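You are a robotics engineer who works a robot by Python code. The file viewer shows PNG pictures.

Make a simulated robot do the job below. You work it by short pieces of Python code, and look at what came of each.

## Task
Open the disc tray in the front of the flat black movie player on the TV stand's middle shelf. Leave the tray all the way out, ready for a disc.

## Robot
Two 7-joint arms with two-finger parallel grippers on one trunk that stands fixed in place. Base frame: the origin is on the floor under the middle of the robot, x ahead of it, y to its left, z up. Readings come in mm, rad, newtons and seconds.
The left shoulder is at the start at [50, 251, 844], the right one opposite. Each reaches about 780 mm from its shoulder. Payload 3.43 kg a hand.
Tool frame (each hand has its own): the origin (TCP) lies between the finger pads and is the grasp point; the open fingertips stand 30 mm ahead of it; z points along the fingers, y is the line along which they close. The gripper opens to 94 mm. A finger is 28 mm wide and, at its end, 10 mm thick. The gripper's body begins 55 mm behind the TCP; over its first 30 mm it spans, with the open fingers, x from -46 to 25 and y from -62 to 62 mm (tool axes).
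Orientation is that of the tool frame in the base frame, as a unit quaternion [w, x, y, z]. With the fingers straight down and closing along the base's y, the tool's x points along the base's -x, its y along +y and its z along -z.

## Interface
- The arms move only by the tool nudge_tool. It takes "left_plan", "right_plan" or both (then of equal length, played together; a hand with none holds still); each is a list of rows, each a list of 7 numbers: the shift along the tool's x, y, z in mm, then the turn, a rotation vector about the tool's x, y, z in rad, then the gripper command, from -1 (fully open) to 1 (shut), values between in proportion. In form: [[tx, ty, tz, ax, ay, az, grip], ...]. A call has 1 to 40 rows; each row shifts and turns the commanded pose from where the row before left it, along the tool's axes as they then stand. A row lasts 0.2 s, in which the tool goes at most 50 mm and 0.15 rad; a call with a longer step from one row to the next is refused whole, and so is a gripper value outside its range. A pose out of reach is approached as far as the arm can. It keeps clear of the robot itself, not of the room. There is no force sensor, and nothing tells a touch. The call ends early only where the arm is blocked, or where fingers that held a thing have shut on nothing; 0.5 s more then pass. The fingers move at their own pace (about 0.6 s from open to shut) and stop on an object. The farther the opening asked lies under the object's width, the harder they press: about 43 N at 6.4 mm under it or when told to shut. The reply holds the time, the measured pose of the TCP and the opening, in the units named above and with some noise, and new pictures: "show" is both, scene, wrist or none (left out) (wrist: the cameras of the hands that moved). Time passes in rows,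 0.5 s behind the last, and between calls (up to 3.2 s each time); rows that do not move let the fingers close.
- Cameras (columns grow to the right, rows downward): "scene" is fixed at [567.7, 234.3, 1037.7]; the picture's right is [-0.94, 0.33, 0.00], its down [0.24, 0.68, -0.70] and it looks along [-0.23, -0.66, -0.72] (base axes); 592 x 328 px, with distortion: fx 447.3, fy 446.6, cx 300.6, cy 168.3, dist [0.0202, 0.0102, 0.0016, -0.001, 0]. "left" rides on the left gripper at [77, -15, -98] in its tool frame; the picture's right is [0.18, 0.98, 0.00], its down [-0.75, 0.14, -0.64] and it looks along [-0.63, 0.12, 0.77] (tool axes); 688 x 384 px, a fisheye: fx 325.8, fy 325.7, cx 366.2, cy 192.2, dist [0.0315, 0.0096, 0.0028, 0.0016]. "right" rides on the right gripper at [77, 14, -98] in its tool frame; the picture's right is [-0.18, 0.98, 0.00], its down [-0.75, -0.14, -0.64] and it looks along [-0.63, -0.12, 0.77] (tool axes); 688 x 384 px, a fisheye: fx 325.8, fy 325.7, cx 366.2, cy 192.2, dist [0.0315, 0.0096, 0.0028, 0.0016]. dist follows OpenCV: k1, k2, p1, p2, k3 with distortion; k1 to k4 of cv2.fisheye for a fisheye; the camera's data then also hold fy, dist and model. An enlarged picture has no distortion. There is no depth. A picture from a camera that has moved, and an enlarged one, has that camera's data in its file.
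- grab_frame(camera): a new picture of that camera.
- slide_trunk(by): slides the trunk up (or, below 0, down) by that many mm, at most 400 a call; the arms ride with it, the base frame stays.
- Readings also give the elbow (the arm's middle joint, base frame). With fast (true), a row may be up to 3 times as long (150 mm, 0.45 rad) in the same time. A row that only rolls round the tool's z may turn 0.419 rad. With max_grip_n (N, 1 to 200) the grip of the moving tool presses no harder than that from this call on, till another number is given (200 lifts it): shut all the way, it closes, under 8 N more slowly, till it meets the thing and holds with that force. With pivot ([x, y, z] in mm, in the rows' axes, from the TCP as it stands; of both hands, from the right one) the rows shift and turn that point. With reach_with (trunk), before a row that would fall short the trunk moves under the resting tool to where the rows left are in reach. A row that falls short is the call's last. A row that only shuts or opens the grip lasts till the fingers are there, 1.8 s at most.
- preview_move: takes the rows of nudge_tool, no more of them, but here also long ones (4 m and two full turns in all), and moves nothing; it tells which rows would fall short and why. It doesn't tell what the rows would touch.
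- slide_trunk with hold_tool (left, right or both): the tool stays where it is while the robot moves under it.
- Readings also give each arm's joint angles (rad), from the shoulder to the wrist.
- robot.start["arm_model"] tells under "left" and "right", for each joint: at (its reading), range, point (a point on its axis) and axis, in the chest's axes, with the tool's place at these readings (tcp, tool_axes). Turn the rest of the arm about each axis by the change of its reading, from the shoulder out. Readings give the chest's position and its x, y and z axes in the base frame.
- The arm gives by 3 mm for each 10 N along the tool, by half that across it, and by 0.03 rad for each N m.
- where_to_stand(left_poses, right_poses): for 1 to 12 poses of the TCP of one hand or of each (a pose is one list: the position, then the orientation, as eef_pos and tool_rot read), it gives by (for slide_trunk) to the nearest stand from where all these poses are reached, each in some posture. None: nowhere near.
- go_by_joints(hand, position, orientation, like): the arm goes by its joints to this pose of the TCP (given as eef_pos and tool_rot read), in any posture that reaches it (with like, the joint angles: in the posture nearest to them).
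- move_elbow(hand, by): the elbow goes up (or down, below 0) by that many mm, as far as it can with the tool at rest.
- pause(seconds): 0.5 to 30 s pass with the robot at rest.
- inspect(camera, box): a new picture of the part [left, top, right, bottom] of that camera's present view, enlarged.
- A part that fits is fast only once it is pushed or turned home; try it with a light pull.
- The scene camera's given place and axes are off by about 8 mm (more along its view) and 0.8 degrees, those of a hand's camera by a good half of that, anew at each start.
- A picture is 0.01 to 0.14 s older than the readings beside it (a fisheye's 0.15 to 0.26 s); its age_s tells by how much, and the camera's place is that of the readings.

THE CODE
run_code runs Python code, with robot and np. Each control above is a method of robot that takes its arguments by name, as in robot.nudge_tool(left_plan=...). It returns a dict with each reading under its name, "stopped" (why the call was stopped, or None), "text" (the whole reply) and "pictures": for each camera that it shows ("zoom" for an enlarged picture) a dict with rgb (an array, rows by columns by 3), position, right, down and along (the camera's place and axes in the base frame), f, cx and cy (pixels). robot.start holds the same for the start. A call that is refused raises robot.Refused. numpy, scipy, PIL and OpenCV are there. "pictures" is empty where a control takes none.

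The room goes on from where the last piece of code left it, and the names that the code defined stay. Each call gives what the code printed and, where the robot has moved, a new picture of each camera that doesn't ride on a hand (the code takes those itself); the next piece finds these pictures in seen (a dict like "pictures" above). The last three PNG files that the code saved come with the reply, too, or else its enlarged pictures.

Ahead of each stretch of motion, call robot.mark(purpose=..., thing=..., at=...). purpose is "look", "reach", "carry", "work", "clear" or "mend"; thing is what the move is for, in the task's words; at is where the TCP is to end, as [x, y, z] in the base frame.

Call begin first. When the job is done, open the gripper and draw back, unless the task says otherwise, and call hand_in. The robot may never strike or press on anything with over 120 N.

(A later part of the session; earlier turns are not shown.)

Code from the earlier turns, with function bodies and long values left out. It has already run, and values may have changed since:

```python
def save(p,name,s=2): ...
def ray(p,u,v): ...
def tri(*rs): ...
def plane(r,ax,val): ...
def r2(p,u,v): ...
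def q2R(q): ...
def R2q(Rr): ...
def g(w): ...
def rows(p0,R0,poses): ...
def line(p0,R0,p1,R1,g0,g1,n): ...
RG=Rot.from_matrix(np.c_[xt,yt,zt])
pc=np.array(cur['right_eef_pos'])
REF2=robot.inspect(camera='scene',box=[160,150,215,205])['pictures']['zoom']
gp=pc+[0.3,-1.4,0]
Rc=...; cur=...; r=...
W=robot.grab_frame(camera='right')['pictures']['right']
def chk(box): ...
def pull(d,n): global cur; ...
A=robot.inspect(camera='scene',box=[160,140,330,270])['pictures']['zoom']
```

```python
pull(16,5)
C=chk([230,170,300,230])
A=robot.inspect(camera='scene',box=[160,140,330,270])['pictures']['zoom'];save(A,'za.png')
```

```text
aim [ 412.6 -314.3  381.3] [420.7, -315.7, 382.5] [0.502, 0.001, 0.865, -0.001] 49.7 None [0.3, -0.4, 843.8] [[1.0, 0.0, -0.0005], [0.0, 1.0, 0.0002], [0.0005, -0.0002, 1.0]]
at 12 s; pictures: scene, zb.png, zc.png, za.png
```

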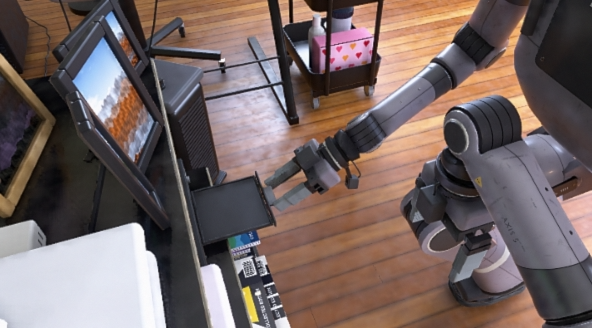

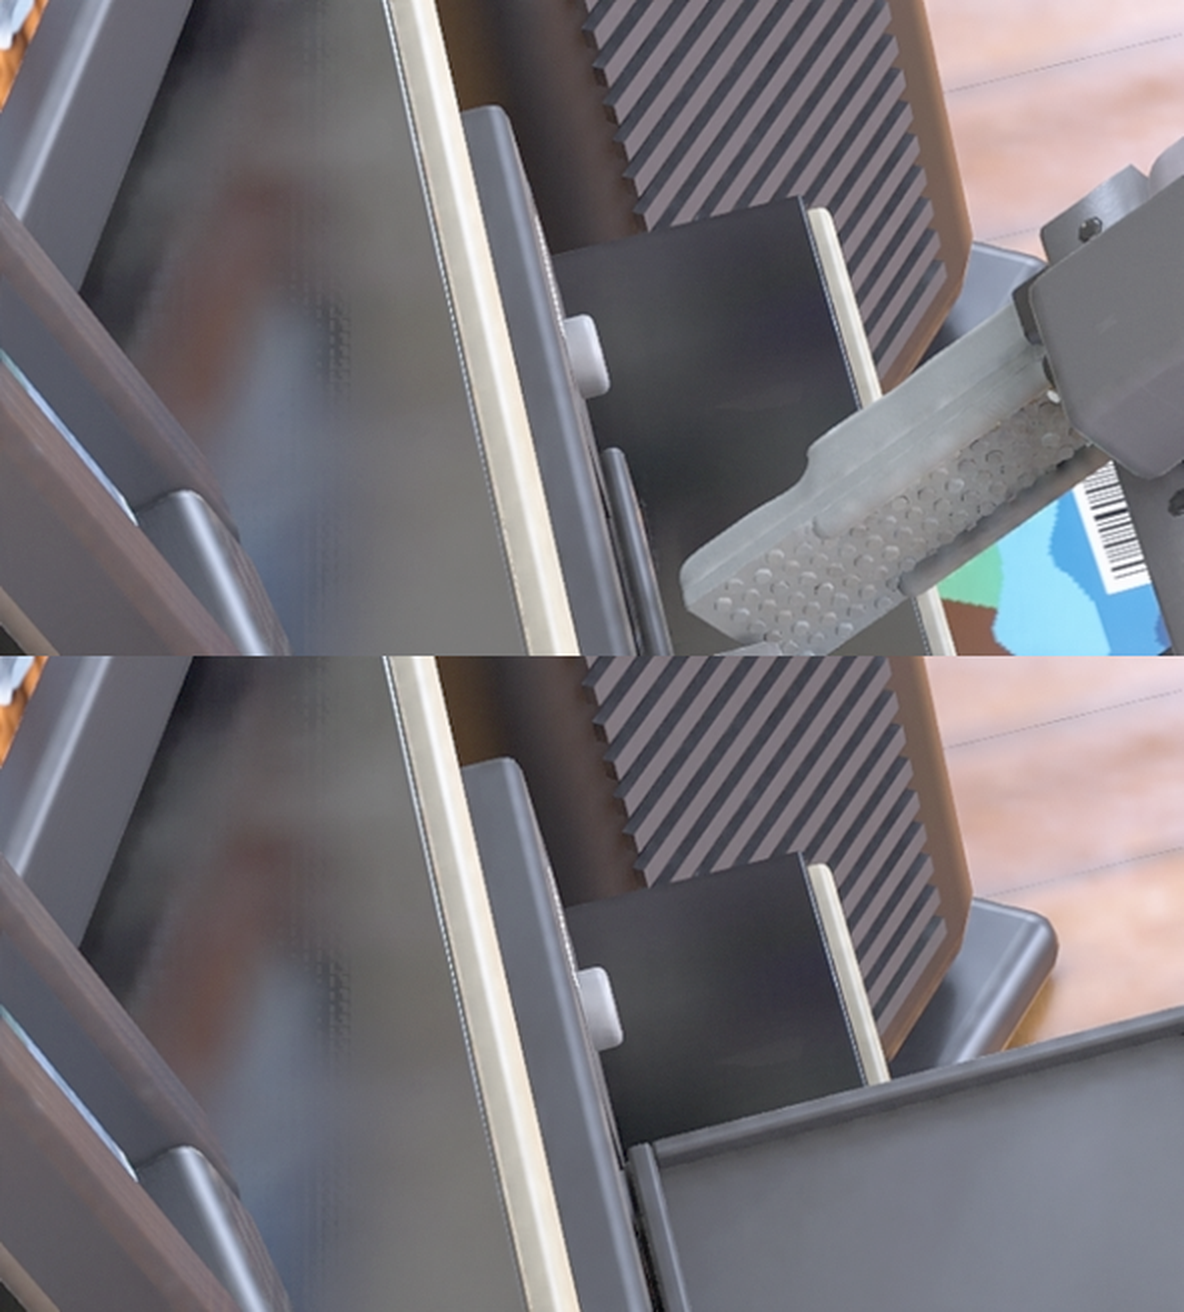

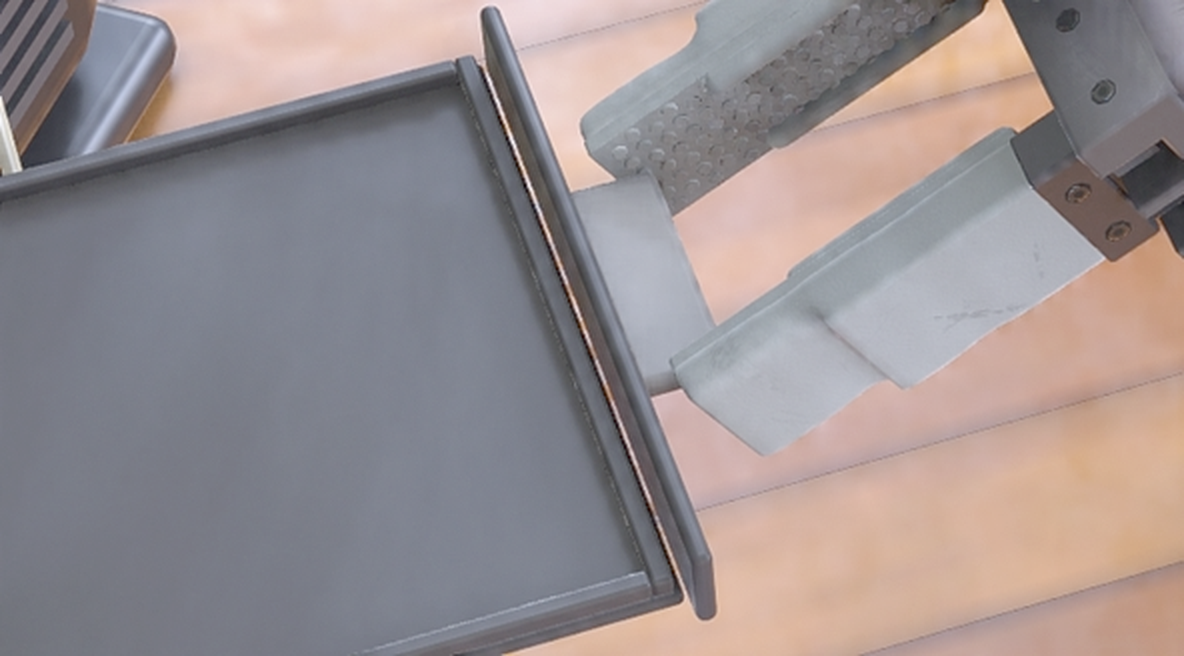

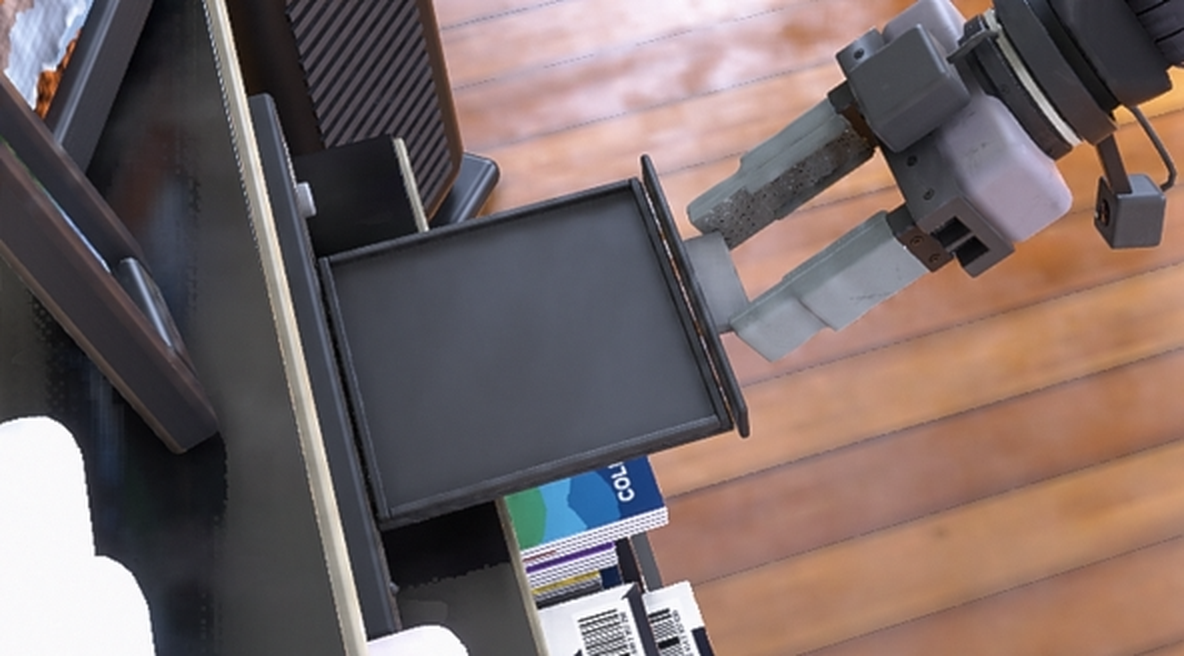

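```python
p=np.array(cur['right_eef_pos']);e=p+[-70,0,35]
robot.mark(purpose='clear',thing='disc tray',at=e.tolist())
cur=robot.nudge_tool(right_plan=[[0,0,0,0,0,0,g(70)]]+rows(p,RG,line(p,RG,e,RG,g(70),-1,6)),show='none');print(cur['text'])
C=chk([230,170,300,230])
A=robot.inspect(camera='scene',box=[160,140,330,270])['pictures']['zoom'];save(A,'za.png')
W=robot.grab_frame(camera='right')['pictures']['right'];save(W,'right.png')
```

```text
time: 14.3
left_eef_pos: [277.9, -27.8, 542.7]
left_tool_rot: [0.0, -0.001, 1.0, -0.001]
left_width: 93.8
left_joint angles: [0.709, 0.017, -1.232, 1.881, 0.752, -2.011, 1.513]
left_elbow: [249.9, 238.9, 619.3]
right_eef_pos: [344.1, -315.0, 415.5]
right_tool_rot: [0.499, 0.001, 0.866, 0.0]
right_width: 92.2
right_joint angles: [-0.593, 0.461, -0.113, 1.943, -0.438, -0.34, 0.869]
right_elbow: [-82.2, -380.7, 609.9]
right joints allow a turn about the tool's z of: [0.175, -5.061]
trunk travel left (down, up): [-60.0, 372.0]
chest position: [0.0, -0.3, 843.8]
chest axes: [[1.0, 0.0, 0.0], [0.0, 1.0, 0.0], [0.0, 0.0, 1.0]]
at 14 s; pictures: scene, zc.png, za.png, right.png
```

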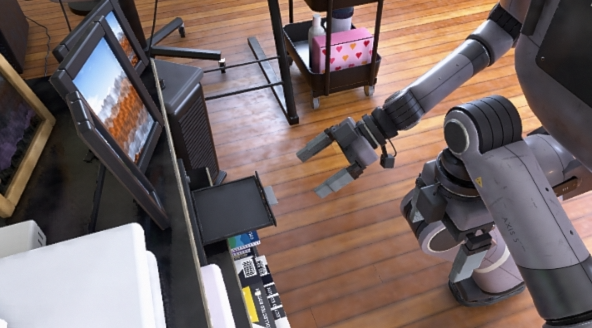

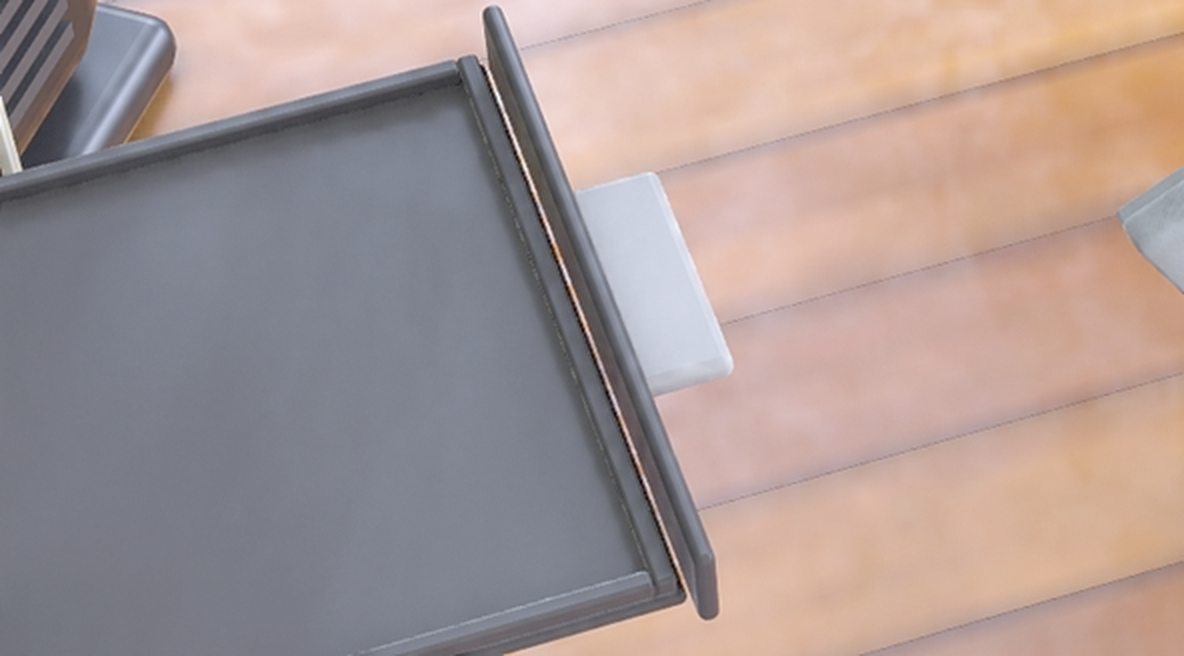

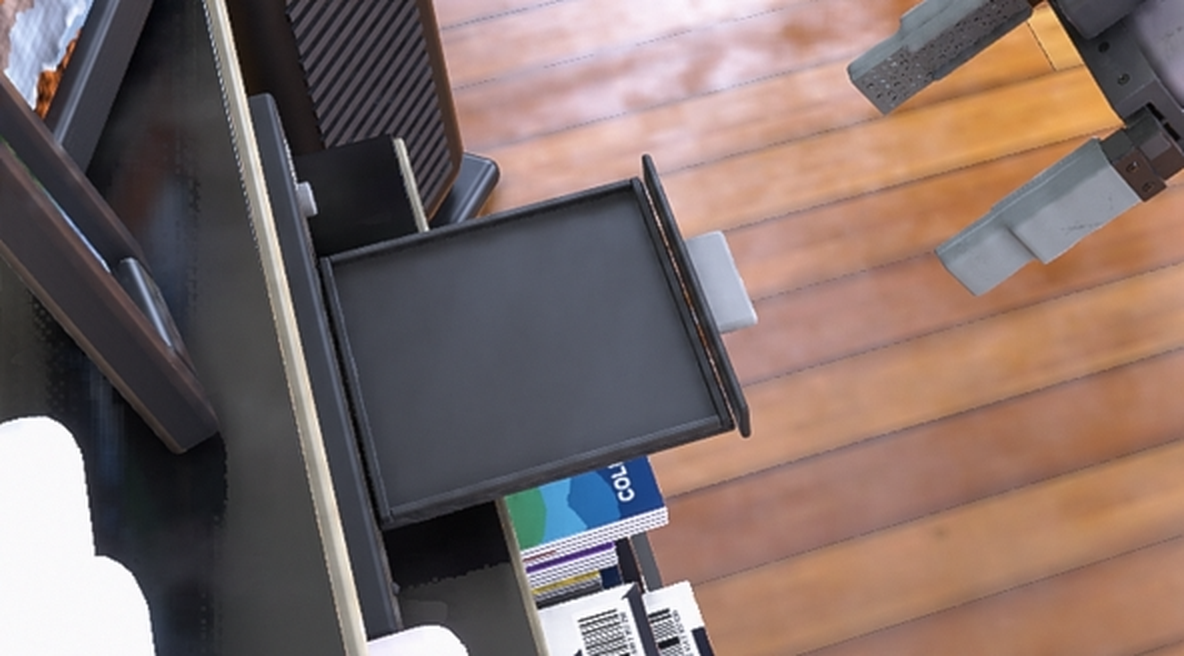

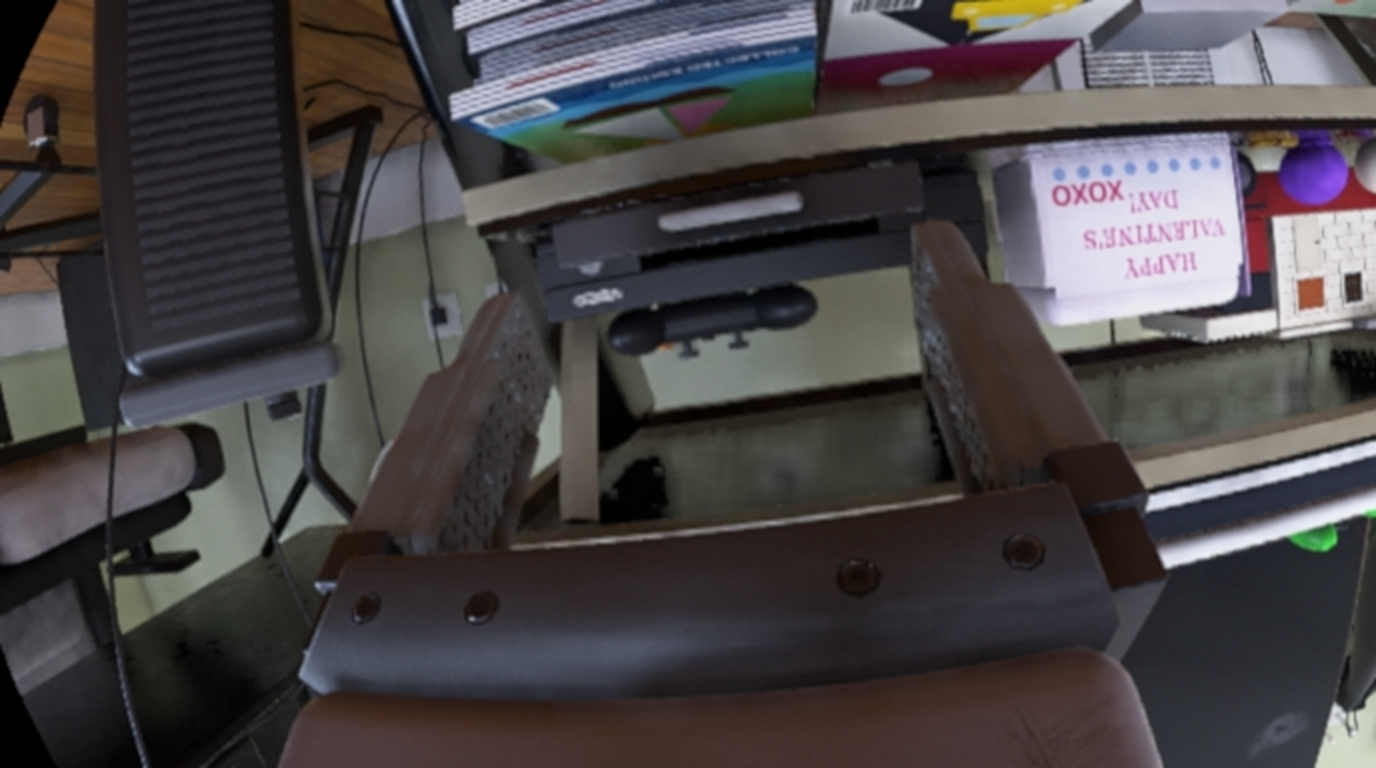

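Request:
hand_in()

```text
Handed in.
```

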